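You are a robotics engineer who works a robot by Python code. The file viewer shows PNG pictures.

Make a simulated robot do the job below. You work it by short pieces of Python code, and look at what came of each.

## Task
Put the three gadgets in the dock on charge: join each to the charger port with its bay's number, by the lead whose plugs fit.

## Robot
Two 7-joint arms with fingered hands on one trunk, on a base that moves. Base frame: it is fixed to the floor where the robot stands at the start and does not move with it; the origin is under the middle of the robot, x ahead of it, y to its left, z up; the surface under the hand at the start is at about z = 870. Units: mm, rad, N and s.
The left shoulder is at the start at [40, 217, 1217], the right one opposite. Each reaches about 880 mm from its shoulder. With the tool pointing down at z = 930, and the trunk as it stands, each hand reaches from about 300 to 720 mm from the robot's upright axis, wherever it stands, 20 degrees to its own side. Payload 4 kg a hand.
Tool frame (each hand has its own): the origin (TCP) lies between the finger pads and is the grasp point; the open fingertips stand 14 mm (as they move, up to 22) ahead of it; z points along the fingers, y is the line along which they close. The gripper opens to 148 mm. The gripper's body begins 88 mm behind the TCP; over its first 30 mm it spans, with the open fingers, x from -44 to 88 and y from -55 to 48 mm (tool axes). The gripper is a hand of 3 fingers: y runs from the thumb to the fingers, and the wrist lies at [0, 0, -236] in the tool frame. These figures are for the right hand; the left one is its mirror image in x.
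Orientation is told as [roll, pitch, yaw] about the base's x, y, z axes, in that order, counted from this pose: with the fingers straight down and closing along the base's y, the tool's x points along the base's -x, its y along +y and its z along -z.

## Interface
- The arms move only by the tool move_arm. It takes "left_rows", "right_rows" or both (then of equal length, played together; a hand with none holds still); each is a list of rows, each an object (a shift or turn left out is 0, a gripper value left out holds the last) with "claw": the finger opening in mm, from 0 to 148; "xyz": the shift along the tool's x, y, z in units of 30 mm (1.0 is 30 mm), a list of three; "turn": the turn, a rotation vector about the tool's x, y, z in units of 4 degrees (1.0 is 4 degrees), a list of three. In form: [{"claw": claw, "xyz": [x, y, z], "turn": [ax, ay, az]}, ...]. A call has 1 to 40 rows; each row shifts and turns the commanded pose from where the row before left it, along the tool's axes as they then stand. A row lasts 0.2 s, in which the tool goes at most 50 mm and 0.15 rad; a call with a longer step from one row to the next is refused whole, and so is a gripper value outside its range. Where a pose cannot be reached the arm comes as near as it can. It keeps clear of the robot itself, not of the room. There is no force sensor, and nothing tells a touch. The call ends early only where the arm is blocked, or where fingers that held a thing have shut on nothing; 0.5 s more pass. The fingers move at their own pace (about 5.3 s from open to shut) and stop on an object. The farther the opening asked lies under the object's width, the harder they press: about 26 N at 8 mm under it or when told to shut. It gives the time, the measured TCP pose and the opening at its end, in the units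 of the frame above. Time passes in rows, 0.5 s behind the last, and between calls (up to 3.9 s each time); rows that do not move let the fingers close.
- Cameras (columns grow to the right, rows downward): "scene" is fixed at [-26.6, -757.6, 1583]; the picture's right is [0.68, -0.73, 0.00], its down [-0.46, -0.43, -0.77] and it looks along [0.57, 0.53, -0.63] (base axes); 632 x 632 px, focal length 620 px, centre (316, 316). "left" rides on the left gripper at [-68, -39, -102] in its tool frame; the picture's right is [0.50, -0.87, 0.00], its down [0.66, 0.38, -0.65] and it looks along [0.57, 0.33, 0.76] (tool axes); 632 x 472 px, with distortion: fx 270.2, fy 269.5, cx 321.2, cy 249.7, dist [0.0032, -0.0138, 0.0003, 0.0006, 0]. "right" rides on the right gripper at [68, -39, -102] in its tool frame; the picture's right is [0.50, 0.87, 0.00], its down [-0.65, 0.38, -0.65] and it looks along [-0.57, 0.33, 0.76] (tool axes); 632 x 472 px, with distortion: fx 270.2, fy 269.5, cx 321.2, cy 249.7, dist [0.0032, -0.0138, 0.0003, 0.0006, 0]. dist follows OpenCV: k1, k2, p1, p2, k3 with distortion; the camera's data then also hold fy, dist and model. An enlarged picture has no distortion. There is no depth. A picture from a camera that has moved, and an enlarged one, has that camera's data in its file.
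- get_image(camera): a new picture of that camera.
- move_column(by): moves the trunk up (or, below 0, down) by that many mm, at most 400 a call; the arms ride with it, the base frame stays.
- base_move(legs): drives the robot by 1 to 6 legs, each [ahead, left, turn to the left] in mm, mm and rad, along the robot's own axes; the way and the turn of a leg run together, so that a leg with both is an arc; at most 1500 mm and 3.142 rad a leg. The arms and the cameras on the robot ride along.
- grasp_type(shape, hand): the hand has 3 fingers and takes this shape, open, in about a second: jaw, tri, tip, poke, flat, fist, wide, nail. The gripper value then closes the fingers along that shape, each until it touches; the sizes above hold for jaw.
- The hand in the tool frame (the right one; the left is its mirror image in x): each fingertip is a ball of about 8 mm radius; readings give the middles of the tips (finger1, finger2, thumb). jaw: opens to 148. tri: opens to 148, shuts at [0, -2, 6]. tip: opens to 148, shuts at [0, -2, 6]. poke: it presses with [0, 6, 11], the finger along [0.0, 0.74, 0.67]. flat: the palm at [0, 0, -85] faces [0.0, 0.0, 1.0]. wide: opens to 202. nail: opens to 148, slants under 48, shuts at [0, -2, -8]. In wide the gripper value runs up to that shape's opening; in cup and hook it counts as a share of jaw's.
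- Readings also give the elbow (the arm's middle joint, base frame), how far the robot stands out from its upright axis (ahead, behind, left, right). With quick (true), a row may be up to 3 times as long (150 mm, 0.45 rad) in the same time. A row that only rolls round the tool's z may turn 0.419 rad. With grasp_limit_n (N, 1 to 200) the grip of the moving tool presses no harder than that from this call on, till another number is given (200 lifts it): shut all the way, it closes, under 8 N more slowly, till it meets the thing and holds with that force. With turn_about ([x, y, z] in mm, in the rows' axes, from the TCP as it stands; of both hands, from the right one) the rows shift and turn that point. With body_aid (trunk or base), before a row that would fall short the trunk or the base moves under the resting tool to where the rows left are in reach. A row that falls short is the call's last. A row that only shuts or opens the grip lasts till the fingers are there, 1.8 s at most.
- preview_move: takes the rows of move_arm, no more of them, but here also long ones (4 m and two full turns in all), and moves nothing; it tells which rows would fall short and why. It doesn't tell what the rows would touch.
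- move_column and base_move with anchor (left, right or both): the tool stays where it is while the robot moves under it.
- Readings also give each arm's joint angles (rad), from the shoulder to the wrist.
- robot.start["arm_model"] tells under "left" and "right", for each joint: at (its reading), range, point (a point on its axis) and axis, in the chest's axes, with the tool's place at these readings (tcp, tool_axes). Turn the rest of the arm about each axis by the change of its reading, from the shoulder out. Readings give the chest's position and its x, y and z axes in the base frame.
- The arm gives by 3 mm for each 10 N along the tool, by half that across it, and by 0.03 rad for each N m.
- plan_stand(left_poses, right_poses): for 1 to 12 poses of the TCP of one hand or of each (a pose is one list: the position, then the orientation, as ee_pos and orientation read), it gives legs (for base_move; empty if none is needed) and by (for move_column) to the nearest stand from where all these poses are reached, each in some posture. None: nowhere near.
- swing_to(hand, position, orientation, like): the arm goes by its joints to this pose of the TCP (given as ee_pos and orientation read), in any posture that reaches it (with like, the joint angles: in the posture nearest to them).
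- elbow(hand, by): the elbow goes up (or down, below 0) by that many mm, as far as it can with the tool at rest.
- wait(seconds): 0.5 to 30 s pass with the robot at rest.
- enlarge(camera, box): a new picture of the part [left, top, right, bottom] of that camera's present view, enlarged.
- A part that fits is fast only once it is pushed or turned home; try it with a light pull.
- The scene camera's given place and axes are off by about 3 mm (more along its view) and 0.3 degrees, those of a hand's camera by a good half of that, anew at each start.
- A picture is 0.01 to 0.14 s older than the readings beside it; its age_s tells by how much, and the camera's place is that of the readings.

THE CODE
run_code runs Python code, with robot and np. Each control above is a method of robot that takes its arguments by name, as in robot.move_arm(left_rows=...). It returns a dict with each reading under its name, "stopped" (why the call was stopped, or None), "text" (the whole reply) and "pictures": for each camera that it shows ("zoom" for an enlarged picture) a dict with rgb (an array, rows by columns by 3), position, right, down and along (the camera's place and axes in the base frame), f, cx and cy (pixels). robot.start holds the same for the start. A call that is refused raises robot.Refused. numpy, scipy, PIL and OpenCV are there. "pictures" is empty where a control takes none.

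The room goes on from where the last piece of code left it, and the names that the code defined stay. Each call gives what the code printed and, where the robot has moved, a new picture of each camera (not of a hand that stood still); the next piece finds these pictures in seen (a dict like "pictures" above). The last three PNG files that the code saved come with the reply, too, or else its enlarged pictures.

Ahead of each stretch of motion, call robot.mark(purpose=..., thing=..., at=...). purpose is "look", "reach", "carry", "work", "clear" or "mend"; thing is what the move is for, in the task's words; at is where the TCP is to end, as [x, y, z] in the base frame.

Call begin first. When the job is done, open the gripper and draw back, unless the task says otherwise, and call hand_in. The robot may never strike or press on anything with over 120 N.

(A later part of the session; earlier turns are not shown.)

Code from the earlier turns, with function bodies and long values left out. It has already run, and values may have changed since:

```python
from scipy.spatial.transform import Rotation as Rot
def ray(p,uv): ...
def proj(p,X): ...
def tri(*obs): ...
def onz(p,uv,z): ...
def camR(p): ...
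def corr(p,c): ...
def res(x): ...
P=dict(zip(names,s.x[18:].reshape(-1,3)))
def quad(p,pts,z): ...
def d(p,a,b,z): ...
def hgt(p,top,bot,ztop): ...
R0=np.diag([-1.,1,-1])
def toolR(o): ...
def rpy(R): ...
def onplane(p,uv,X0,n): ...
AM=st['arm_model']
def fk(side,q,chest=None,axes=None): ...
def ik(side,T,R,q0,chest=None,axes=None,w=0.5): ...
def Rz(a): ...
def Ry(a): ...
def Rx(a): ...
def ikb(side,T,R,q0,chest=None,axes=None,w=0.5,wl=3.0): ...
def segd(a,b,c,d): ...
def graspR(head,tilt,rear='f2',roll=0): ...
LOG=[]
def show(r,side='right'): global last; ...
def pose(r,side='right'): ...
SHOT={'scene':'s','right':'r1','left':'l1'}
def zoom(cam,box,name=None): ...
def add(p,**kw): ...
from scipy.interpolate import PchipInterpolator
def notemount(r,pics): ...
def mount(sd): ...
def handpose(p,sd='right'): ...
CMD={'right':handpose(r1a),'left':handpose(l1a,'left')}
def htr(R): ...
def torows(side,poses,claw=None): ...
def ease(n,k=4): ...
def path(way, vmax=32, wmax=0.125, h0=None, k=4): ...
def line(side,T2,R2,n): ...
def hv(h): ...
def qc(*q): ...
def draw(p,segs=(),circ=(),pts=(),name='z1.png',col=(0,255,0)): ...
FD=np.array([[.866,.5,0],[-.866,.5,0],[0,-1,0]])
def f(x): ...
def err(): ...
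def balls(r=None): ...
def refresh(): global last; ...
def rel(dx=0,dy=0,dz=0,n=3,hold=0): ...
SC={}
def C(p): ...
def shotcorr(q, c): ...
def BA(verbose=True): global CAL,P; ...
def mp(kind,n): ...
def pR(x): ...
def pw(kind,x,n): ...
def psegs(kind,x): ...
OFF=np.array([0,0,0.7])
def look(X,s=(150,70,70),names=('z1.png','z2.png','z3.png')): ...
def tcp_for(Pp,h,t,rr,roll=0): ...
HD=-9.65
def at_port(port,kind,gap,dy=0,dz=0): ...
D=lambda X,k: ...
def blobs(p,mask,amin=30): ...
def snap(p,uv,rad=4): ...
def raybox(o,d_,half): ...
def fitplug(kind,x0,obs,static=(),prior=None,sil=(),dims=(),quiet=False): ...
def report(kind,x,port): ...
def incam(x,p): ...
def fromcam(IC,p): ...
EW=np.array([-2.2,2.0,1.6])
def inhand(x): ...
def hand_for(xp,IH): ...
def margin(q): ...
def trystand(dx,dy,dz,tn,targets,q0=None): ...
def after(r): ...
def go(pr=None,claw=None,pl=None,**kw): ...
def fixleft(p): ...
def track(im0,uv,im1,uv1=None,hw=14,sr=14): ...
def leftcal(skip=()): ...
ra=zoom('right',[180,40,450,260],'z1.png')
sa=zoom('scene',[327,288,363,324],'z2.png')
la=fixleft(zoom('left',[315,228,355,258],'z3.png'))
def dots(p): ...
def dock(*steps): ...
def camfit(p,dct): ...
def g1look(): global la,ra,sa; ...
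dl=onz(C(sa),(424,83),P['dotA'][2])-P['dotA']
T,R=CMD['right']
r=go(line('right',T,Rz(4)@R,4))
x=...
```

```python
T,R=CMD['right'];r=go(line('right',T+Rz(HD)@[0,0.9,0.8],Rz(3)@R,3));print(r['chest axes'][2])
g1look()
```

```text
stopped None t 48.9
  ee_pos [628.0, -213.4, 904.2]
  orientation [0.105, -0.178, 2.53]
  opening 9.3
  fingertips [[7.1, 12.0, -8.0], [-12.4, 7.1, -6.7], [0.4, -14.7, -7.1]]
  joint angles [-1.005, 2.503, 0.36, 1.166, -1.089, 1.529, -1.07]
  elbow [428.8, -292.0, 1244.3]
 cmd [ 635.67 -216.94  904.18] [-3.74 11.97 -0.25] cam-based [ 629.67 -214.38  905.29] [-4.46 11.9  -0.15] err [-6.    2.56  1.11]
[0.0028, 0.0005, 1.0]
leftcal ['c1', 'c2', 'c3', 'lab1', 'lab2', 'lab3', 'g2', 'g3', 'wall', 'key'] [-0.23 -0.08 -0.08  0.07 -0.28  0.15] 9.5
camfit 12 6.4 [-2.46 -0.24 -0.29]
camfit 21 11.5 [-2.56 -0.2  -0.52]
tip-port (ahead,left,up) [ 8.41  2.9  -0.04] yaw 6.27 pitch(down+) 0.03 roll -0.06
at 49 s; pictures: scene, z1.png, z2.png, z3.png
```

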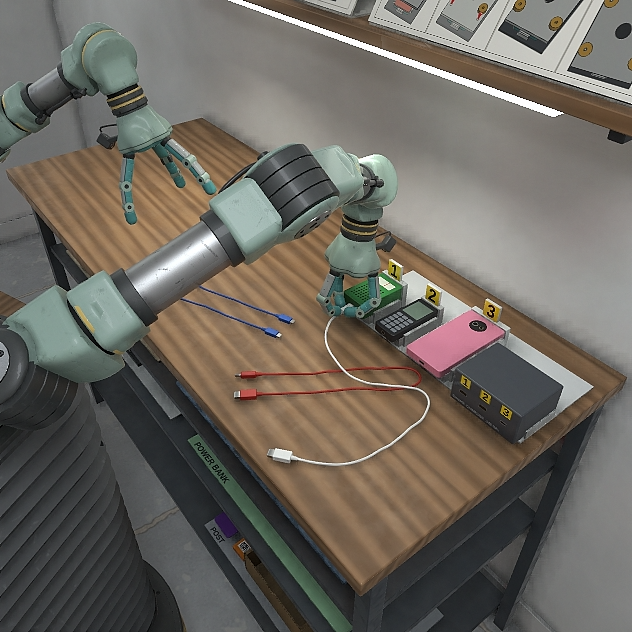

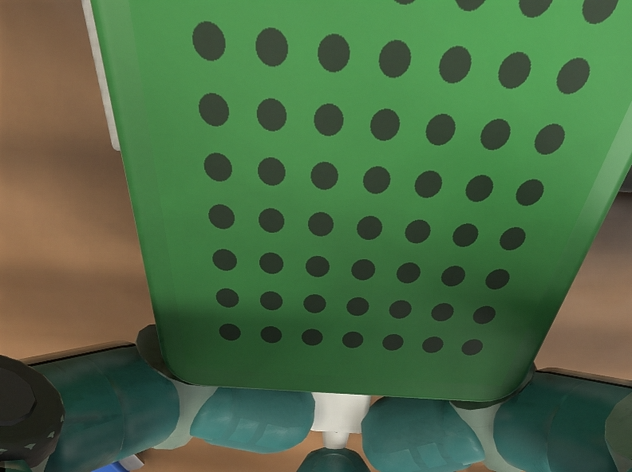

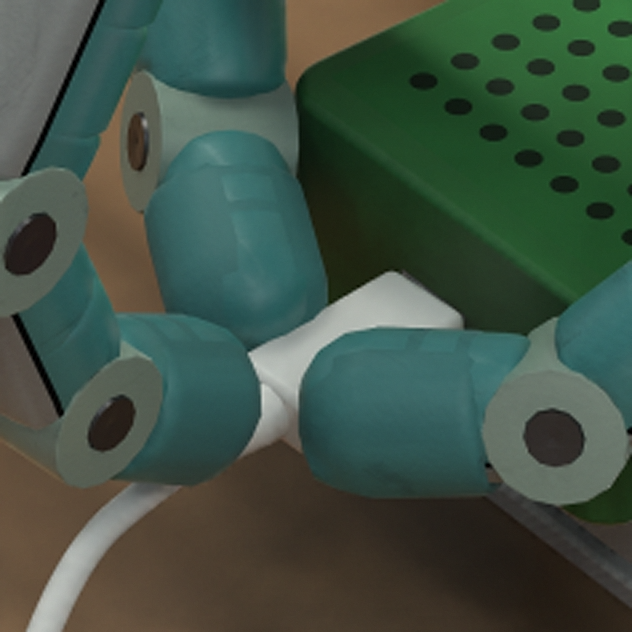

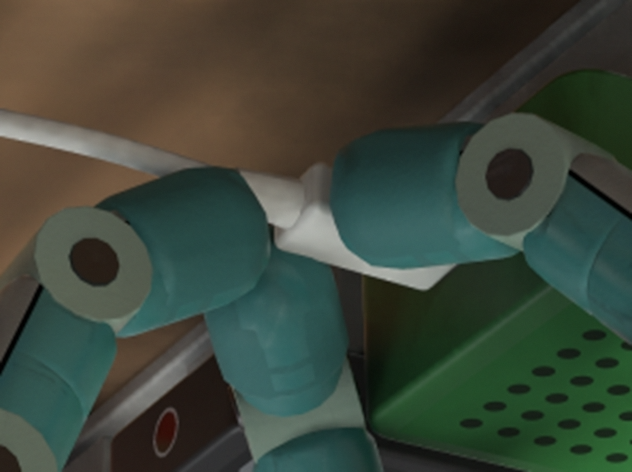

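```python
Tb=np.array([618.77,-213.76,901.68])
r=go(line('right',Tb+Rz(HD)@[6.3,0.3,0.6],graspR(-9.0,11.97,roll=-0.25),5));print(r['chest axes'][2])
g1look()
```

```text
stopped None t 50.5
  ee_pos [625.2, -213.7, 904.8]
  orientation [0.105, -0.173, 2.45]
  opening 8.5
  fingertips [[10.2, 8.6, -6.6], [-8.1, 4.8, -9.4], [0.0, -15.3, -7.4]]
  joint angles [-0.977, 2.478, 0.37, 1.222, -1.101, 1.497, -0.948]
  elbow [420.3, -303.8, 1248.7]
 cmd [ 625.03 -214.52  902.28] [-9.   11.97 -0.25] cam-based [ 623.31 -212.67  905.18] [-9.05 11.44 -0.26] err [-1.72  1.85  2.9 ]
[0.0053, 0.0003, 1.0]
leftcal ['c1', 'c2', 'c3', 'lab1', 'lab2', 'lab3', 'g2', 'g3', 'wall', 'key'] [ 0.77  0.12 -0.26  0.12  0.15  0.13] 4.9
camfit 17 12.5 [ 0.64 -0.24 -0.81]
camfit 18 12.8 [ 0.63 -0.23 -0.81]
tip-port (ahead,left,up) [ 5.11  1.19 -0.26] yaw 1.3 pitch(down+) -0.26 roll -0.27
at 51 s; pictures: scene, right, z1.png, z2.png, z3.png
```

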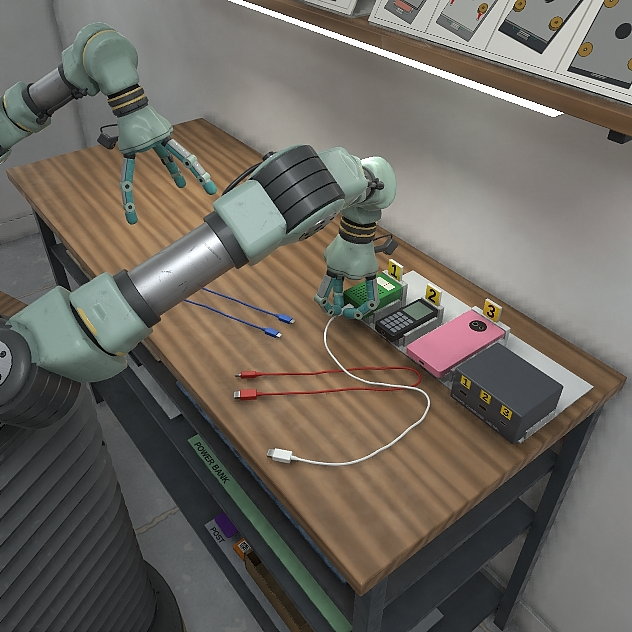

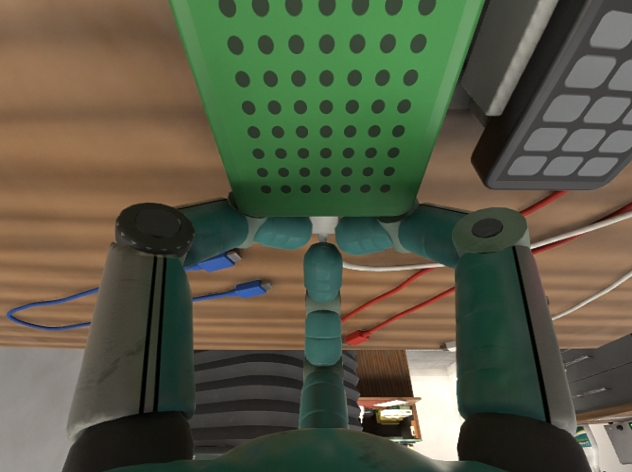

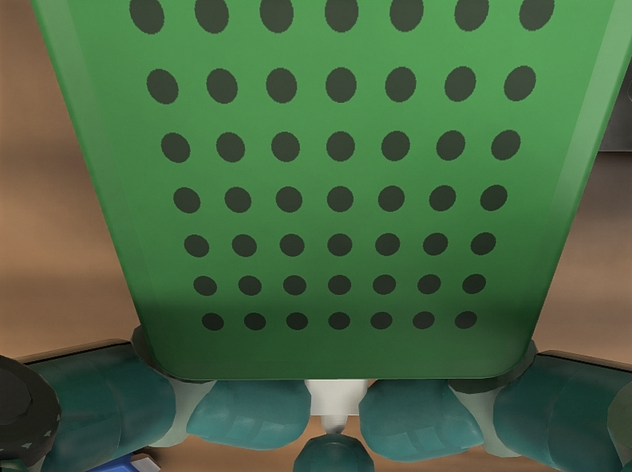

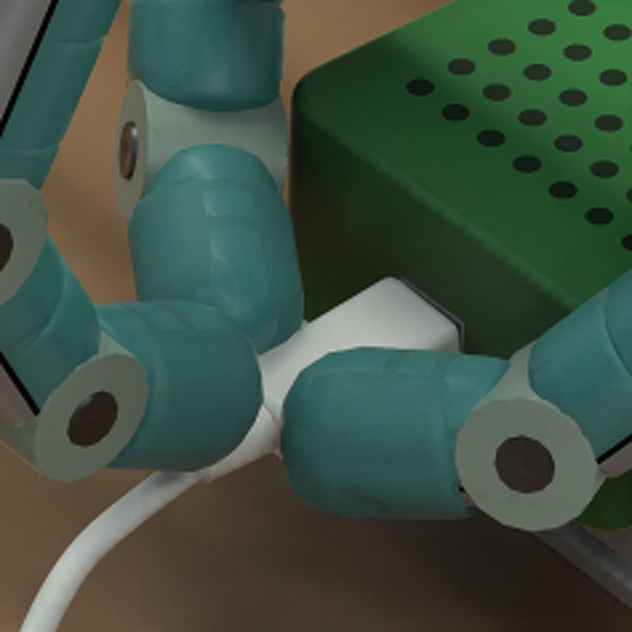

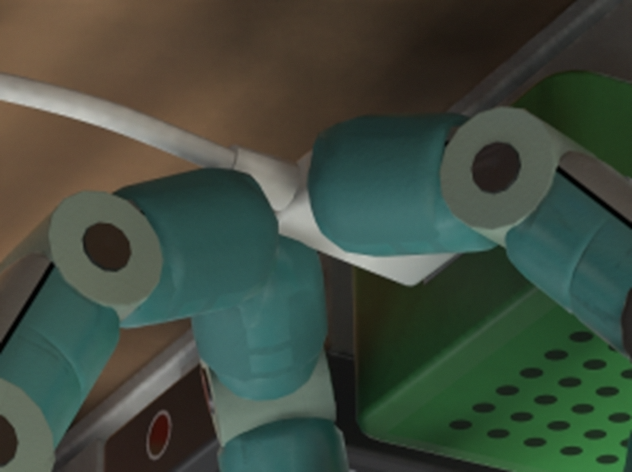

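```python
robot.mark(purpose='clear',thing="white lead's small plug",at=(CMD['right'][0]+Rz(HD)@[-12,0,25]).round().tolist())
r=go(dock([0,0,0],[0,0,0.5],[-0.5,0,3],[-3,0,9],[-7,0,17],[-10,0,23],[-12,0,26]),30);print(r['chest axes'][2])
ra=zoom('right',[220,100,420,250],'z1.png');sa=zoom('scene',[322,288,368,334],'z2.png');leftcal();la=fixleft(zoom('left',[315,228,355,258],'z3.png'))
```

```text
stopped None t 53.4
  ee_pos [610.9, -209.5, 930.8]
  orientation [0.105, -0.172, 2.447]
  opening 30.4
  fingertips [[19.6, 10.9, -8.2], [-19.6, 11.6, -7.9], [-1.0, -23.6, -7.5]]
  joint angles [-0.904, 2.454, 0.393, 1.288, -1.157, 1.548, -0.909]
  elbow [409.7, -316.3, 1266.4]
 cmd [ 613.2  -212.51  928.28] [-9.   11.97 -0.25] cam-based [ 611.68 -210.07  929.94] [-9.36 11.63 -0.26] err [-1.52  2.43  1.66]
[0.0054, 0.0, 1.0]
leftcal ['c2', 'c3', 'lab1', 'lab2', 'lab3', 'g3', 's2', 'wall'] [-0.18  0.1   0.11  0.19  0.32 -0.06] 1.6
at 53 s; pictures: scene, right, z1.png, z2.png, z3.png
```

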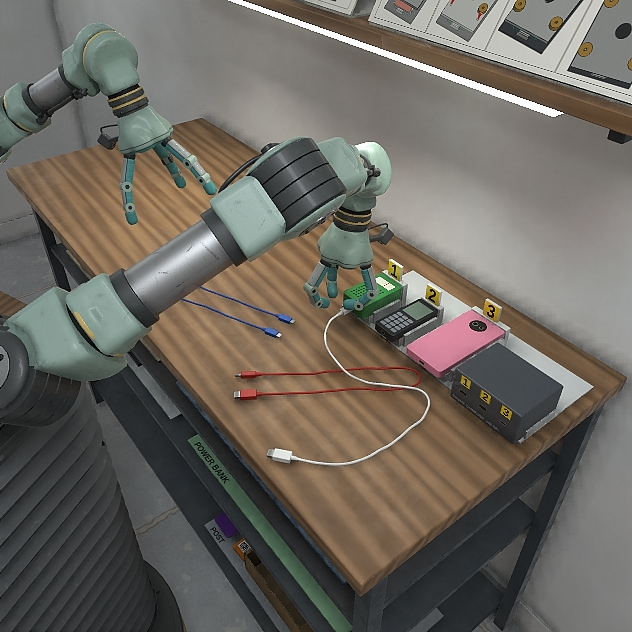

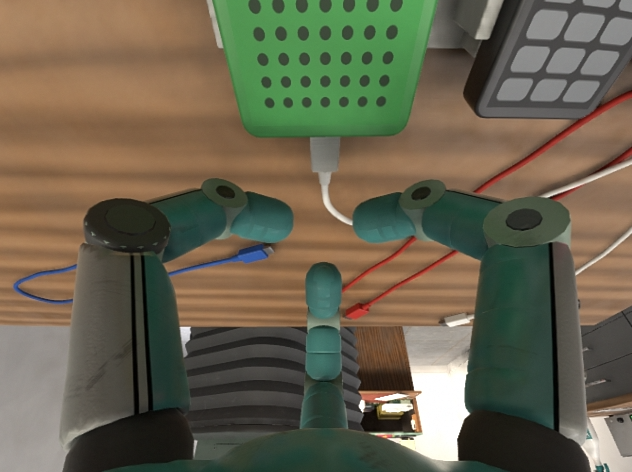

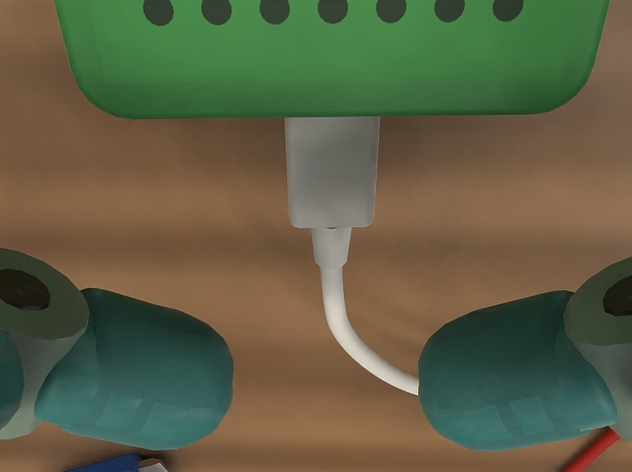

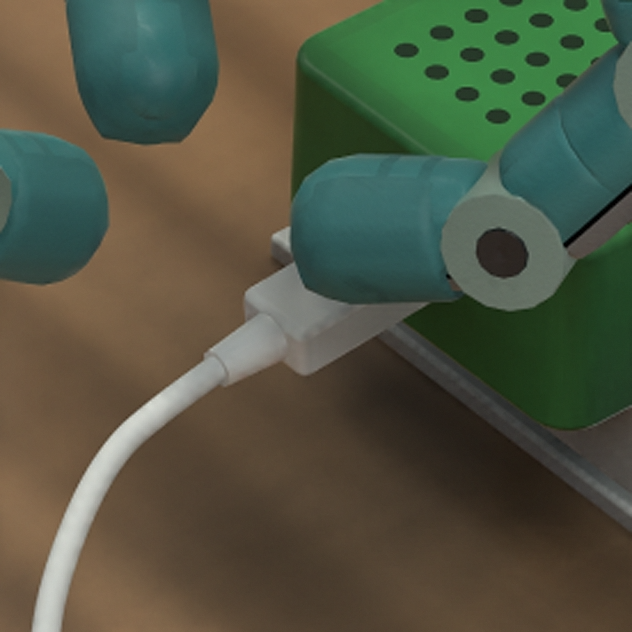

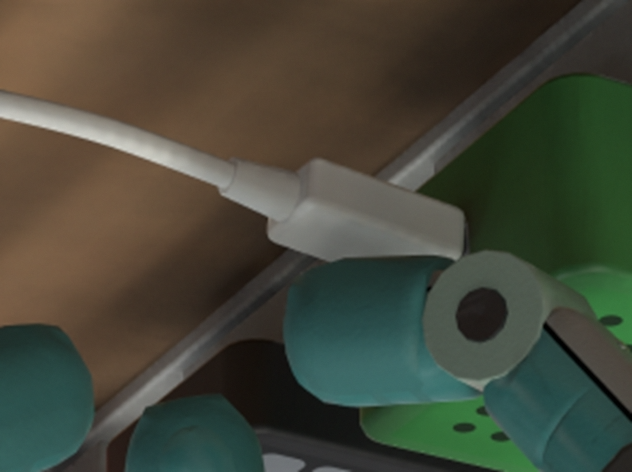

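```python
dl=onz(C(sa),(406,50.5),P['dotA'][2])-P['dotA'];print(dl)
for k in [k for k in P if k=='g1' or k.startswith('d')]: P[k]=P[k]+dl
rb_=zoom('right',[220,0,420,150]);SC[SHOT['right']]=np.array([-0.7,-0.3,-0.6,0,0,0.]);camfit(rb_,dots(rb_))
x=fitplug('C',at_port('g1','C',-6),[(sa,dict(rel=(216,369))),(la,dict(rel=(227,177)))],
  sil=[(ra,[(286,130),(288,210),(379,130),(375,210),(302,227),(362,227)]),(sa,[(270,277),(340,354),(380,331),(410,313),(245,305)]),(la,[(345,167),(400,186),(445,203),(465,228),(295,251),(268,228)])],static=[(rb_,dots(rb_))])
report('C',x,'g1');xg1=x.copy()
draw(la,segs=psegs('C',x)[:12],pts=[P['g1'],P['dotA'],P['dotB']],name='z3.png')
sA=zoom('scene',[255,428,315,488],'z1.png');lA=fixleft(zoom('left',[160,215,220,260],'z2.png'))
```

```text
[-0.79 -0.19  0.  ]
camfit 1 2.5 [-1.84 -0.58  0.61]
plug [ 650.14 -217.81  907.48   -9.47   -5.01    0.28] sd [0.07 0.07 0.12 0.23 0.44 0.74] cost 27.6 {}
 res [-0.4 -0.1  0.3 -0.2  0.7  0.6  0.7  0.1  0.3  0.3 -0.3  0.7  0.4 -0.  -0.4 -0.4  1.1 -0.6  1.2 -0.1  0.5] shot [-3.2 -0.7  1.7 -1.5 -0.8 -3.6]
tip-port (ahead,left,up) [ 6.11 -0.34 -0.07] yaw 0.18 pitch(down+) -5.01 roll 0.28
at 53 s; pictures: z3.png, z1.png, z2.png
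```

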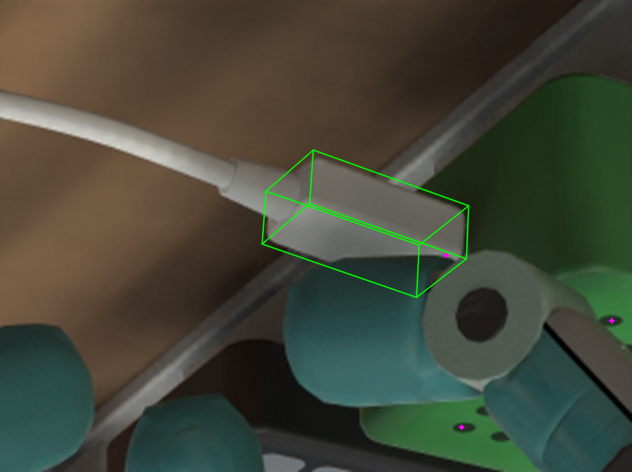

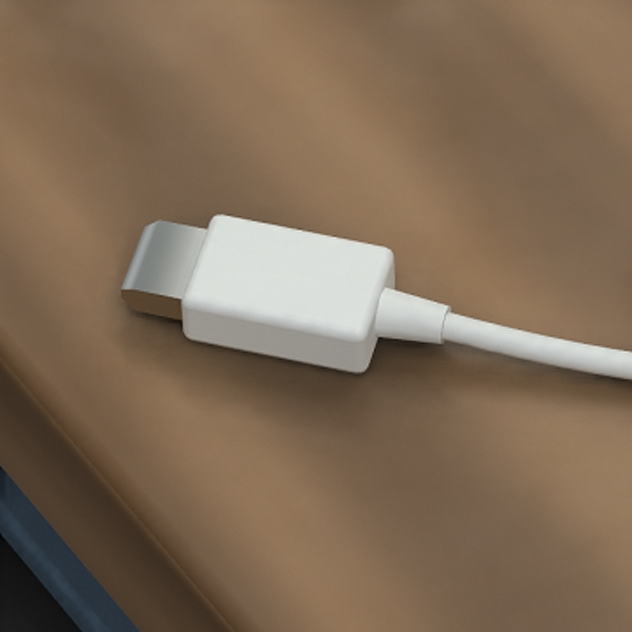

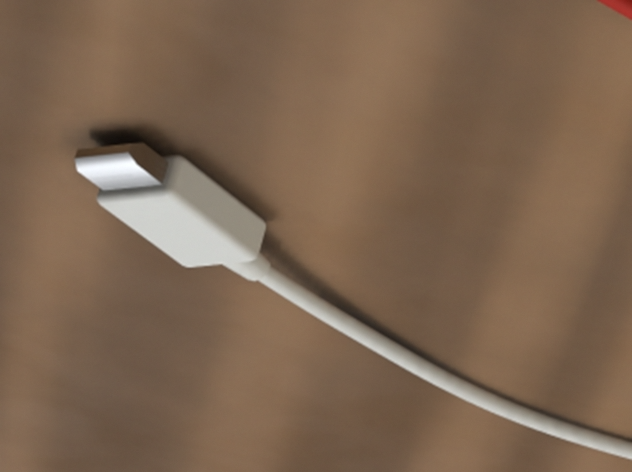

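```python
xA=fitplug('A',np.array([350,-335,874.7,120,0,0.]),[(sA,dict(b1=(208,229),b2=(183,298),f1=(144,228),f2=(121,291),rel=(447,327))),(lA,dict(f2=(76,158),f1=(128,152),b1=(162,184),b2=(104,191)))],
  sil=[(sA,[(250,219),(360,240),(220,347),(330,368),(394,265),(371,355),(183,325)]),(lA,[(200,170),(250,208),(120,220),(170,255),(264,240),(205,266)])],dims=('L','W','H','r'),prior=np.array([20,20,1,20,1,1]))
SPIN=[0]
def graspR(head,tilt,rear='f2',roll=0,spin=None):
    return Rz(head)@Ry(tilt)@Rx(roll)@Rz(150+(SPIN[0] if spin is None else spin))@R0
def G(h,t,sp,roll=0): return Rz(h)@Rx(roll)@Ry(t)@Rz(150+sp)@R0
def simulate(way,dx=0,dy=0,dz=0,tn=0,q0=None,n=8):
    Z=Rz(np.degrees(tn));b0=np.r_[last['robot x, y, heading'][:2],0]
    ch=Z@(np.array(last['chest position'])-b0)+b0+[dx,dy,dz];ax=(Z@np.array(last['chest axes']).T).T
    q=np.array(last['right_joint angles'] if q0 is None else q0);w0=np.array(way[0][1],float)
    for nm,w in way[1:]:
        w=np.array(w,float);em=0;mm=9
        for s_ in np.linspace(0,1,n+1)[1:]:
            v=w0+(w-w0)*s_;q,e=ikb('right',v[:3],G(*v[3:6]),q,ch,ax);em=max(em,e);mm=min(mm,margin(q).min())
        w0=w;print(' ',nm,q,round(em,1),'margin',round(mm,2),margin(q).argmin()+1,fk('right',q,ch,ax)[2][3].round())
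for sp in (60,-60):
    print(sp)
    simulate([('now',[613,-212,928,-9,12,0]),('mid',[480,-290,940,55,0,sp]),('wA',[360,-350,890,120,-60,sp]),('c1',[587,-471,916,-10,-60,sp]),('up',[520,-400,960,30,0,sp/2]),('rB',[440,-196,875,138,16,0]),('g2',[612,-294,900,-10,16,0]),('mid',[480,-290,940,55,0,sp]),('rA',[403,-222,890,138,-60,sp]),('c2',[580,-509,916,-10,-60,sp]),('b1',[570,-112,875,-77,14,0]),('g3',[598,-384,900,-10,14,0]),('b2',[527,-130,890,-70,-60,sp]),('c3',[574,-546,916,-10,-60,sp])])
```

```text
plug [ 345.28 -330.5   875.18  119.14   -0.04   -0.13] sd [0.06 0.09 0.07 0.26 0.27 0.63] cost 4.1 {'L': np.float64(26.19), 'W': np.float64(16.32), 'H': np.float64(9.28), 'r': np.float64(2.1)}
 res [-0.3  0.5 -0.7  0.8  0.   0.3 -0.2 -0.4 -0.5 -0.8 -0.2  0.3  0.7  0.5  0.7  0.7  0.   0.1  0.4  0.2 -0.2 -0.  -0.2  0.6 -0.3  0.  -0.1  0.1  0.2
 -0.5 -0.4] shot []
60
  mid [-0.33  1.93  0.27  2.04 -1.78  1.62 -2.64] 0.0 margin 0.22 7 [ 287. -485. 1227.]
  wA [-0.67  2.17 -0.7   1.57 -2.4  -1.78 -1.33] 169.1 margin 0.0 2 [ 337. -439. 1242.]
  c1 [-0.35  2.24 -0.81  2.09 -0.24 -0.95 -2.04] 0.0 margin 0.32 2 [ 293. -441. 1297.]
  up [-0.2   2.23 -0.29  1.7  -1.25  1.25 -2.18] 0.0 margin 0.26 2 [ 271. -443. 1314.]
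  rB [-0.81  2.24  0.54  2.43 -2.16  1.42 -2.13] 0.0 margin 0.08 4 [ 376. -387. 1253.]
  g2 [-1.03  2.34  0.4   1.07 -1.23  1.7  -1.18] 0.0 margin 0.12 1 [ 416. -346. 1219.]
  mid [-0.29  2.    0.17  2.04 -1.69  1.51 -2.63] 0.0 margin 0.21 7 [ 285. -476. 1249.]
  rA [-0.9   2.29 -0.13  1.61 -2.58 -1.67 -1.13] 158.0 margin 0.0 1 [ 391. -380. 1233.]
  c2 [-0.32  2.23 -0.93  2.01 -0.41 -0.9  -1.92] 0.0 margin 0.34 2 [ 284. -449. 1295.]
  b1 [-0.97  2.36  0.56  1.67  2.52 -1.03 -1.81] 0.0 margin 0.18 1 [ 410. -341. 1239.]
  g3 [-1.15  1.99  0.99  1.16  2.58 -2.05 -3.  ] 17.2 margin 0.0 1 [ 367. -439. 1162.]
  b2 [-1.15  2.57  0.86  2.06  2.32 -2.37 -1.44] 82.8 margin 0.0 1 [ 446. -257. 1219.]
  c3 [-0.1   2.14 -1.05  1.92 -0.54 -0.73 -2.  ] 40.0 margin 0.0 2 [ 244. -482. 1280.]
-60
  mid [-0.36  1.9   0.33  2.04 -1.82  1.67 -0.56] 0.0 margin 0.21 4 [ 288. -488. 1216.]
  wA [ 0.98  1.73 -1.43  1.57 -1.17  1.98 -2.78] 0.0 margin 0.22 7 [ 209. -541. 1126.]
  c1 [ 1.1   1.88 -1.51  2.09  0.47 -0.8  -1.35] 0.0 margin 0.36 4 [ 158. -552. 1146.]
  up [ 1.53  1.5  -1.24  1.7   2.49 -2.37 -2.75] 0.0 margin 0.19 7 [ 278. -513. 1115.]
  rB [ 1.48  0.76 -1.54  2.51  2.77 -2.86 -3.  ] 109.7 margin 0.0 4 [ 449. -309. 1082.]
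  g2 [ 1.51  1.   -1.38  1.07  2.59 -2.45 -2.61] 78.7 margin 0.0 5 [ 411. -389. 1100.]
  mid [ 1.68  1.43 -1.46  2.04  2.46 -2.2  -2.35] 0.0 margin 0.29 5 [ 302. -498. 1120.]
  rA [ 2.97  2.36 -2.57  2.34  2.86 -2.45 -3.  ] 200.5 margin 0.0 1 [ 178. -450.  859.]
  c2 [ 2.6   2.22 -2.22  2.01  1.07 -1.24 -2.37] 151.3 margin 0.0 2 [ 124. -508.  924.]
  b1 [ 1.85  0.97 -2.    1.67  2.3  -1.41 -1.49] 0.0 margin 0.33 5 [ 412. -382. 1158.]
  g3 [ 1.42  1.14 -1.21  1.05  2.53 -2.54 -2.73] 0.0 margin 0.27 7 [ 380. -430. 1090.]
  b2 [ 1.82  0.33 -2.28  1.82  2.5  -2.53  0.84] 0.0 margin 0.28 3 [ 462. -162. 1176.]
  c3 [ 1.61  2.   -1.83  1.92  0.77 -0.61 -1.95] 0.0 margin 0.13 2 [ 105. -558. 1095.]
at 53 s; pictures: none, as the robot has not moved
```

```python
ZT=870.5
m_=AM['right'];AX=np.array(m_['axis']);AX/=np.linalg.norm(AX,axis=1)[:,None];PT=np.array(m_['point']);Q0=np.array(m_['at']);RG=np.array(m_['range'])
S0,E0,W0=PT[1],PT[3],PT[5];RT0=np.array(m_['tool_axes']).T;TW=RT0.T@(W0-np.array(m_['tcp']))
rot=lambda a,t:Rot.from_rotvec(a*t).as_matrix()
def sp1(a,u,v):
    u=u-a*(a@u);v=v-a*(a@v);return np.arctan2(a@np.cross(u,v),u@v)
def dec3(a,b,c,R):
    v=R@c;ab=a@b;al=(ab*(b@c)-a@v)/(ab*ab-1);be=(ab*(a@v)-b@c)/(ab*ab-1);n=np.cross(a,b)
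    g2=(1-al*al-be*be-2*al*be*ab)/(n@n)
    if g2<0: return []
    out=[]
    for s_ in (1,-1):
        z=al*a+be*b+s_*np.sqrt(g2)*n;t2=sp1(b,c,z);t1=sp1(a,z,v);Rr=(rot(a,t1)@rot(b,t2)).T@R
        out.append(np.array([t1,t2,sp1(c,b,Rr@b)]))
    return out
def wrapq(q): mid=RG.mean(1);return (q-mid+np.pi)%(2*np.pi)-np.pi+mid
def stand(dx=0,dy=0,dz=0,tn=0):
    Z=Rz(np.degrees(tn));b0=np.r_[last['robot x, y, heading'][:2],0]
    return Z@(np.array(last['chest position'])-b0)+b0+[dx,dy,dz],Z@np.array(last['chest axes']).T
from scipy.optimize import brentq
def allik(T,R,phi,sd):
    ch,A=sd;Rc=A.T@R;W=A.T@(T-ch)+Rc@TW;L=np.linalg.norm(W-S0)
    fw=lambda t:E0+rot(AX[3],t)@(W0-E0)
    try: t4=brentq(lambda t:np.linalg.norm(fw(t)-S0)-L,0.2-Q0[3],2.9-Q0[3])
    except ValueError: return []
    def frame(u,e):
        u=u/np.linalg.norm(u);e=e-u*(u@e);e/=np.linalg.norm(e);return np.stack([u,e,np.cross(u,e)],1)
    u=(W-S0)/L;F=frame(u,np.array([0,0,1.]));e=F[:,1]*np.cos(phi)+F[:,2]*np.sin(phi)
    Rs=frame(u,e)@frame(fw(t4)-S0,E0-S0).T;Rw=(Rs@rot(AX[3],t4)).T@Rc@RT0.T
    El=ch+A@(S0+Rs@(E0-S0))
    return [(wrapq(Q0+np.r_[s_,t4,w]),El) for s_ in dec3(*AX[:3],Rs) for w in dec3(*AX[4:],Rw)]
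def listik(nm,w,sd,phis=range(-20,141,20)):
    print(nm)
    for ph in phis:
        for q,El in allik(np.array(w[:3],float),G(*w[3:6]),np.radians(ph),sd):
            if margin(q)[:6].min()>0: print('  ',ph,q,El.round(),round(margin(q)[:6].min(),2))
sd0=stand()
for nm,w in [('wA',[358,-352,890,119,-60,60]),('c1',[587,-471,916,-10,-60,60]),('rA',[403,-222,890,138,-60,60]),('b2',[527,-130,890,-70,-60,60]),('c3',[574,-546,916,-10,-60,60])]: listik(nm,w,sd0)
```

```text
wA
   -20 [ 2.19  0.78  2.3   1.57 -2.02 -1.94 -1.59] [ 395. -375. 1231.] 0.26
   -20 [ 2.19  0.78  2.3   1.57 -0.14  1.94  0.29] [ 395. -375. 1231.] 0.26
   -20 [-0.96  2.36 -0.84  1.57 -2.02 -1.94 -1.59] [ 395. -375. 1231.] 0.2
   -20 [-0.96  2.36 -0.84  1.57 -0.14  1.94  0.29] [ 395. -375. 1231.] 0.2
   0 [ 2.42  0.93  2.4   1.57 -2.32 -1.8  -1.4 ] [ 349. -426. 1244.] 0.16
   0 [ 2.42  0.93  2.4   1.57 -0.3   1.8   0.61] [ 349. -426. 1244.] 0.16
   0 [-0.72  2.21 -0.74  1.57 -2.32 -1.8  -1.4 ] [ 349. -426. 1244.] 0.36
   0 [-0.72  2.21 -0.74  1.57 -0.3   1.8   0.61] [ 349. -426. 1244.] 0.36
   20 [ 2.68  1.09  2.45  1.57 -2.58 -1.75 -1.15] [ 300. -474. 1232.] 0.12
   20 [ 2.68  1.09  2.45  1.57 -0.52  1.75  0.91] [ 300. -474. 1232.] 0.12
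   20 [-0.46  2.05 -0.69  1.57 -2.58 -1.75 -1.15] [ 300. -474. 1232.] 0.28
   20 [-0.46  2.05 -0.69  1.57 -0.52  1.75  0.91] [ 300. -474. 1232.] 0.52
   40 [-0.09  1.88 -0.76  1.57 -2.81 -1.78 -0.86] [ 253. -513. 1198.] 0.05
   40 [-0.09  1.88 -0.76  1.57 -0.78  1.78  1.17] [ 253. -513. 1198.] 0.68
   60 [ 0.65  1.76 -1.2   1.57 -1.07  1.91  1.37] [ 214. -538. 1146.] 0.81
   80 [ 1.82  1.77 -2.08  1.57 -1.38  2.13  1.49] [ 188. -547. 1081.] 0.49
   100 [-0.69  1.23  0.73  1.57 -1.76  2.44  1.49] [ 178. -537. 1013.] 0.42
   100 [ 2.45  1.91 -2.41  1.57 -1.76  2.44  1.49] [ 178. -537. 1013.] 0.16
c1
   -20 [ 2.32  0.6   2.24  2.09 -0.26 -1.33 -1.32] [ 391. -324. 1290.] 0.33
   -20 [2.32 0.6  2.24 2.09 2.13 1.33 1.07] [ 391. -324. 1290.] 0.33
   -20 [-0.82  2.55 -0.9   2.09 -0.26 -1.33 -1.32] [ 391. -324. 1290.] 0.02
   -20 [-0.82  2.55 -0.9   2.09  2.13  1.33  1.07] [ 391. -324. 1290.] 0.02
   0 [ 2.57  0.77  2.31  2.09 -0.29 -1.1  -1.71] [ 337. -392. 1305.] 0.25
   0 [2.57 0.77 2.31 2.09 2.26 1.1  0.84] [ 337. -392. 1305.] 0.25
   0 [-0.57  2.38 -0.83  2.09 -0.29 -1.1  -1.71] [ 337. -392. 1305.] 0.19
   0 [-0.57  2.38 -0.83  2.09  2.26  1.1   0.84] [ 337. -392. 1305.] 0.19
   20 [ 2.87  0.94  2.32  2.09 -0.2  -0.9  -2.15] [ 278. -456. 1291.] 0.1
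   20 [2.87 0.94 2.32 2.09 2.46 0.9  0.51] [ 278. -456. 1291.] 0.1
   20 [-0.27  2.2  -0.82  2.09 -0.2  -0.9  -2.15] [ 278. -456. 1291.] 0.37
   20 [-0.27  2.2  -0.82  2.09  2.46  0.9   0.51] [ 278. -456. 1291.] 0.37
   40 [ 0.11  2.03 -0.92  2.09  0.01 -0.78 -2.67] [ 222. -508. 1248.] 0.42
   40 [ 0.11  2.03 -0.92  2.09  2.75  0.78  0.07] [ 222. -508. 1248.] 0.11
   60 [ 0.73  1.9  -1.26  2.09  0.32 -0.76  3.07] [ 175. -543. 1182.] 0.42
   80 [ 1.56  1.89 -1.82  2.09  0.63 -0.87  2.6 ] [ 143. -556. 1101.] 0.42
   100 [-0.93  1.13  0.95  2.09  0.84 -1.05  2.26] [ 130. -545. 1014.] 0.22
   100 [ 2.21  2.01 -2.19  2.09  0.84 -1.05  2.26] [ 130. -545. 1014.] 0.37
   120 [-0.53  0.96  0.83  2.09  0.99 -1.28  2.01] [ 137. -512.  933.] 0.42
   120 [ 2.61  2.18 -2.32  2.09  0.99 -1.28  2.01] [ 137. -512.  933.] 0.25
   140 [-0.23  0.78  0.83  2.09  1.07 -1.53  1.81] [ 164. -460.  866.] 0.42
   140 [ 2.91  2.36 -2.32  2.09  1.07 -1.53  1.81] [ 164. -460.  866.] 0.05
rA
   -20 [ 2.05  0.42  2.55  1.61 -1.97 -1.91 -1.58] [ 442. -242. 1235.] 0.01
   -20 [ 2.05  0.42  2.55  1.61 -0.07  1.91  0.33] [ 442. -242. 1235.] 0.01
   0 [-0.98  2.53 -0.37  1.61 -2.27 -1.75 -1.4 ] [ 420. -309. 1248.] 0.04
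   0 [-0.98  2.53 -0.37  1.61 -0.21  1.75  0.66] [ 420. -309. 1248.] 0.04
   20 [-0.9   2.32 -0.15  1.61 -2.56 -1.67 -1.16] [ 394. -374. 1236.] 0.25
   20 [-0.9   2.32 -0.15  1.61 -0.43  1.67  0.97] [ 394. -374. 1236.] 0.25
   40 [-0.89  2.1   0.12  1.61 -2.8  -1.69 -0.86] [ 365. -429. 1201.] 0.06
   40 [-0.89  2.1   0.12  1.61 -0.69  1.69  1.25] [ 365. -429. 1201.] 0.26
   60 [-1.07  1.89  0.55  1.61 -0.98  1.8   1.47] [ 339. -469. 1147.] 0.08
   80 [ 1.33  1.37 -1.59  1.61 -1.29  2.    1.62] [ 318. -487. 1082.] 0.86
   100 [ 0.55  1.26 -0.57  1.61 -1.64  2.29  1.66] [ 304. -482. 1011.] 0.57
   120 [ 0.37  1.05 -0.13  1.61 -2.15  2.76  1.48] [ 300. -455.  946.] 0.1
b2
   40 [ 1.94  0.21 -2.49  1.82  2.36 -2.16 -1.5 ] [ 447. -127. 1214.] 0.08
   40 [ 1.94  0.21 -2.49  1.82 -2.28  2.16  0.13] [ 447. -127. 1214.] 0.08
   60 [ 1.76  0.37 -2.18  1.82  2.67 -2.79 -1.04] [ 466. -176. 1155.] 0.07
c3
   -20 [ 2.38  0.74  2.11  1.92 -0.47 -1.28 -1.25] [ 368. -377. 1279.] 0.46
   -20 [2.38 0.74 2.11 1.92 1.96 1.28 1.18] [ 368. -377. 1279.] 0.46
   -20 [-0.76  2.4  -1.03  1.92 -0.47 -1.28 -1.25] [ 368. -377. 1279.] 0.17
   -20 [-0.76  2.4  -1.03  1.92  1.96  1.28  1.18] [ 368. -377. 1279.] 0.17
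   0 [ 2.69  0.87  2.13  1.92 -0.56 -1.   -1.6 ] [ 307. -432. 1294.] 0.28
   0 [2.69 0.87 2.13 1.92 2.05 1.   1.01] [ 307. -432. 1294.] 0.28
   0 [-0.45  2.27 -1.01  1.92 -0.56 -1.   -1.6 ] [ 307. -432. 1294.] 0.3
   0 [-0.45  2.27 -1.01  1.92  2.05  1.    1.01] [ 307. -432. 1294.] 0.3
   20 [-0.1   2.14 -1.05  1.92 -0.54 -0.73 -2.01] [ 244. -482. 1280.] 0.43
   20 [-0.1   2.14 -1.05  1.92  2.22  0.73  0.76] [ 244. -482. 1280.] 0.43
   40 [ 0.36  2.03 -1.2   1.92 -0.3  -0.52 -2.58] [ 184. -523. 1240.] 0.53
   40 [ 0.36  2.03 -1.2   1.92  2.57  0.52  0.3 ] [ 184. -523. 1240.] 0.29
   60 [ 0.94  1.97 -1.49  1.92  0.24 -0.46  2.92] [ 136. -549. 1177.] 0.59
   80 [ 1.57  1.99 -1.81  1.92  0.74 -0.6   2.27] [ 106. -558. 1101.] 0.57
   80 [ 1.57  1.99 -1.81  1.92 -2.71  0.6  -1.17] [ 106. -558. 1101.] 0.16
   100 [-1.06  1.06  1.11  1.92  1.01 -0.84  1.92] [  96. -547. 1019.] 0.1
   100 [-1.06  1.06  1.11  1.92 -2.57  0.84 -1.66] [  96. -547. 1019.] 0.1
   100 [ 2.08  2.08 -2.03  1.92  1.01 -0.84  1.92] [  96. -547. 1019.] 0.48
   100 [ 2.08  2.08 -2.03  1.92 -2.57  0.84 -1.66] [  96. -547. 1019.] 0.29
   120 [-0.66  0.94  1.02  1.92  1.14 -1.11  1.7 ] [ 109. -519.  943.] 0.5
   120 [-0.66  0.94  1.02  1.92 -2.61  1.11 -2.04] [ 109. -519.  943.] 0.26
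   120 [ 2.49  2.2  -2.12  1.92  1.14 -1.11  1.7 ] [ 109. -519.  943.] 0.36
   120 [ 2.49  2.2  -2.12  1.92 -2.61  1.11 -2.04] [ 109. -519.  943.] 0.26
   140 [-0.33  0.81  1.01  1.92  1.2  -1.4   1.56] [ 142. -476.  880.] 0.6
   140 [-0.33  0.81  1.01  1.92 -2.73  1.4  -2.38] [ 142. -476.  880.] 0.13
   140 [ 2.81  2.34 -2.13  1.92  1.2  -1.4   1.56] [ 142. -476.  880.] 0.16
   140 [ 2.81  2.34 -2.13  1.92 -2.73  1.4  -2.38] [ 142. -476.  880.] 0.13
at 53 s; pictures: none, as the robot has not moved
```

```python
def params(R,sp,h0):
    h,rl,t=Rot.from_matrix(R@(Rz(150+sp)@R0).T).as_euler('ZXY',degrees=True)
    return np.array([h+360*round((h0-h)/360),t,sp,rl])
def path(way,sp,h0,vmax=32,wmax=0.125,k=4,start=None):
    T,R=CMD['right'] if start is None else start
    W=np.array([np.r_[T,params(R,sp,h0)]]+[np.r_[np.array(w,float),0][:7] for w in way])
    def cost(A):
        Rs=Rot.from_matrix(np.array([G(*a[3:]) for a in A]))
        return np.maximum(np.linalg.norm(np.diff(A[:,:3],axis=0),axis=1)/vmax,(Rs[:-1].inv()*Rs[1:]).magnitude()/wmax)
    seg=np.array([cost(np.linspace(a,b,12)).sum() for a,b in zip(W,W[1:])])
    u=np.r_[0,np.cumsum(np.sqrt(seg+1e-6))];Dn=PchipInterpolator(u,W)(np.linspace(0,u[-1],400))
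    s=np.r_[0,np.cumsum(cost(Dn)+1e-9)];n=1
    while np.minimum(np.minimum(np.arange(1,n+1),np.arange(n,0,-1))/k,1.0).sum()<s[-1]: n+=1
    Q=np.stack([np.interp(ease(n,k)*s[-1],s,Dn[:,j]) for j in range(7)],1)
    return [(q[:3],G(*q[3:])) for q in Q]
def tcp2(Pp,h,t,rr,ztip=6):
    R=G(h,t,60);return np.array(Pp)-R@(-FD[0]*rr/2+[0,0,ztip]+OFF)
def follow(pr,q0=None,sd=None,every=3):
    ch,A=stand() if sd is None else sd;q=np.array(last['right_joint angles'] if q0 is None else q0)
    for i,(T,R) in enumerate(pr):
        q,e=ikb('right',T,R,q,ch,A.T);pts=fk('right',q,ch,A.T)[2]
        if i%every==0 or i==len(pr)-1 or e>1: print(i,T.round(),q,round(e,1),'elbow',pts[3].round(),'wrist',pts[5].round())
    return q
print([G(0,-60,60)@(FD[i]*17.5+[0,0,6]) for i in range(3)],G(0,-60,60)@mount('right')[0])
h=119.1;Pp=xA[:3]-hv(h)*20.5;Pp[2]=ZT+8
Tg=tcp2(Pp,h,-60,17.5)-EW;print(Tg)
p1=path([[585,-218,975,0,5,-25],[545,-240,990,15,0,-70]],0,-9)
p2=path([[420,-310,975,95,-25,-250],[*(Tg+[0,0,26]-8*hv(h)),h,-60,-300]],-70,15,start=p1[-1])
print(len(p1),len(p2));q=follow(p1+p2)
p3=path([[400,-385,925,95,-60,-300],[520,-455,925,10,-60,-300],[570,-468,914,-10,-60,-300]],-300,h,start=(Tg,G(h,-60,-300)));follow(p3,q)
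print(robot.preview_move(right_rows=torows('right',(p1+p2)[1::2]+[p2[-1],(Tg,G(h,-60,-300))]+p3[1::2]))['text'])
```

```text
[array([13.95, -0.  , 12.16]), array([  0.82, -15.16, -10.58]), array([  0.82,  15.16, -10.58])] [-69.34  67.52  85.05]
[ 358.14 -351.66  887.83]
10 25
0 [ 610. -213.  935.] [-0.96  2.39  0.56  1.27 -1.33  1.65 -0.86] 0.0 elbow [ 412. -332. 1245.] wrist [ 655. -218. 1166.]
3 [ 586. -218.  975.] [-0.83  2.26  0.68  1.5  -1.56  1.7  -0.44] 0.0 elbow [ 382. -377. 1256.] wrist [ 607. -218. 1209.]
6 [ 558. -231.  988.] [-0.71  2.15  0.68  1.69 -1.67  1.71  0.03] 0.0 elbow [ 353. -414. 1256.] wrist [ 562. -231. 1224.]
9 [ 545. -240.  990.] [-0.66  2.1   0.67  1.76 -1.7   1.73  0.23] 0.0 elbow [ 341. -429. 1252.] wrist [ 545. -240. 1226.]
12 [ 533. -245.  990.] [-0.62  2.06  0.66  1.82 -1.74  1.74  0.44] 0.0 elbow [ 331. -442. 1245.] wrist [ 530. -247. 1226.]
15 [ 510. -257.  989.] [-0.54  1.94  0.66  1.94 -1.81  1.78  0.84] 0.0 elbow [ 309. -471. 1223.] wrist [ 499. -266. 1224.]
18 [ 486. -270.  987.] [-0.44  1.79  0.66  2.03 -1.89  1.87  1.18] 0.0 elbow [ 283. -501. 1185.] wrist [ 469. -295. 1221.]
21 [ 461. -284.  984.] [-0.34  1.6   0.7   2.08 -1.97  2.03  1.42] 0.0 elbow [ 258. -523. 1126.] wrist [ 445. -334. 1213.]
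24 [ 434. -300.  979.] [-0.33  1.41  0.81  2.06 -2.04  2.25  1.56] 0.0 elbow [ 235. -530. 1065.] wrist [ 431. -382. 1199.]
27 [ 405. -321.  968.] [-0.4   1.28  0.92  1.96 -2.06  2.44  1.62] 0.0 elbow [ 211. -531. 1024.] wrist [ 430. -439. 1170.]
30 [ 381. -341.  943.] [-0.55  1.22  0.93  1.77 -1.96  2.52  1.6 ] 0.0 elbow [ 187. -534. 1010.] wrist [ 446. -495. 1109.]
33 [ 364. -357.  917.] [-0.71  1.25  0.83  1.58 -1.79  2.51  1.49] 0.0 elbow [ 181. -539. 1022.] wrist [ 460. -533. 1041.]
34 [ 362. -359.  914.] [-0.73  1.26  0.81  1.56 -1.77  2.51  1.46] 0.0 elbow [ 182. -539. 1025.] wrist [ 461. -537. 1032.]
0 [ 362. -355.  893.] [-0.68  1.22  0.75  1.56 -1.76  2.45  1.5 ] 0.0 elbow [ 176. -537. 1011.] wrist [ 455. -536. 1011.]
3 [ 388. -377.  922.] [-0.64  1.13  0.94  1.52 -1.8   2.45  1.73] 0.0 elbow [ 159. -534.  990.] wrist [ 431. -576. 1040.]
6 [ 419. -398.  925.] [-0.52  0.99  1.09  1.56 -1.88  2.33  2.09] 0.0 elbow [ 142. -518.  945.] wrist [ 390. -600. 1043.]
9 [ 446. -416.  925.] [-0.4   0.84  1.21  1.69 -2.02  2.19  2.45] 0.0 elbow [ 132. -491.  899.] wrist [ 348. -595. 1043.]
12 [ 472. -432.  925.] [-0.15  0.7   1.3   1.86 -2.42  2.28  2.67] 0.0 elbow [ 161. -443.  847.] wrist [ 318. -566. 1043.]
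15 [ 501. -447.  925.] [ 0.    0.59  1.29  2.05 -2.75  2.24  2.9 ] 0.0 elbow [ 190. -401.  820.] wrist [ 310. -519. 1043.]
17 [ 526. -457.  925.] [ 0.07  0.53  1.26  2.08 -2.86  2.12  3.  ] 23.7 elbow [ 202. -377.  807.] wrist [ 316. -503. 1029.]
18 [ 541. -462.  922.] [ 0.1   0.48  1.27  2.05 -2.86  2.01  3.  ] 49.6 elbow [ 206. -359.  799.] wrist [ 320. -504. 1009.]
19 [ 554. -465.  919.] [ 0.13  0.43  1.27  2.02 -2.86  1.91  3.  ] 68.2 elbow [ 212. -342.  791.] wrist [ 325. -502.  990.]
20 [ 564. -467.  916.] [ 0.16  0.39  1.28  2.   -2.86  1.84  3.  ] 80.2 elbow [ 216. -327.  787.] wrist [ 331. -498.  976.]
21 [ 570. -468.  914.] [ 0.17  0.38  1.27  1.99 -2.86  1.79  3.  ] 86.0 elbow [ 220. -319.  785.] wrist [ 335. -496.  968.]
every row is in reach
right fingertips at the last pose, as now bent (base frame): [[572.0, -466.0, 940.0], [552.0, -482.0, 910.0], [559.0, -443.0, 910.0]]
at 53 s; pictures: scene
```

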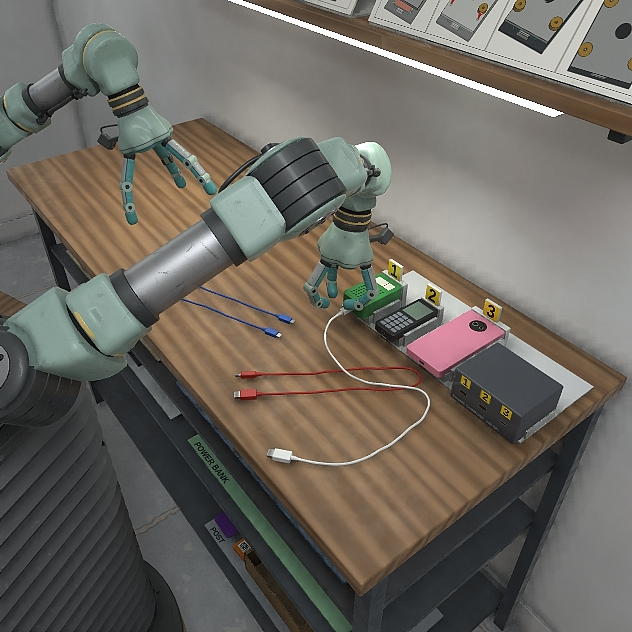

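```python
robot.mark(purpose='reach',thing="white lead's large plug",at=Tg.round().tolist())
r=go(p1,100)
r=after(robot.grasp_type(shape='jaw',hand='right'))
r=go(p2,29)
print(err(),balls());a,b,c=look(Pp+[0,0,12],s=(220,110,90))
```

```text
stopped None t 55.9
  ee_pos [542.1, -238.9, 991.5]
  orientation [-0.006, -0.001, 1.656]
  opening 98.9
  fingertips [[50.1, 28.8, 6.1], [-49.7, 28.8, 6.4], [0.3, -58.0, 6.4]]
  joint angles [-0.443, 2.332, 0.223, 1.794, -1.318, 1.354, 0.232]
  elbow [320.3, -389.3, 1328.7]
 cmd [ 545. -240.  990.] [-55.   0.   0.] cam-based [ 542.88 -237.82  990.73] [-55.   -0.1   0.3] err [-2.12  2.18  0.73]
stopped None t 56.8
  ee_pos [542.0, -238.8, 991.4]
  orientation [-0.004, 0.001, 1.656]
  opening 144.3
  fingertips [[69.5, 41.4, 6.3], [-70.3, 40.5, 5.5], [0.5, -81.0, 5.6]]
  joint angles [-0.443, 2.334, 0.223, 1.794, -1.316, 1.356, 0.23]
  elbow [320.5, -388.5, 1325.0]
 cmd [ 545. -240.  990.] [-55.   0.   0.] cam-based [ 542.73 -237.8   990.66] [-54.97  -0.1    0.18] err [-2.27  2.2   0.66]
stopped None t 62.4
  ee_pos [359.5, -356.9, 914.6]
  orientation [0.719, 0.838, -0.209]
  opening 29.9
  fingertips [[19.0, 11.7, 6.3], [-20.1, 11.6, 6.6], [-0.2, -22.1, 5.1]]
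  joint angles [0.302, 1.864, -0.955, 1.604, -0.925, 1.874, 1.283]
  elbow [217.2, -529.8, 1191.8]
 cmd [ 362.03 -358.65  913.83] [-167.    -25.66  -56.31] cam-based [ 360.07 -355.37  914.12] [-167.48  -25.08  -56.2 ] err [-1.96  3.28  0.29]
[-1.96  3.28  0.29] [array([ 352.2 , -339.97,  929.87]), array([ 377.59, -345.27,  900.61]), array([ 343.77, -365.01,  901.33])]
at 62 s; pictures: scene, right, z1.png, z2.png, z3.png
```

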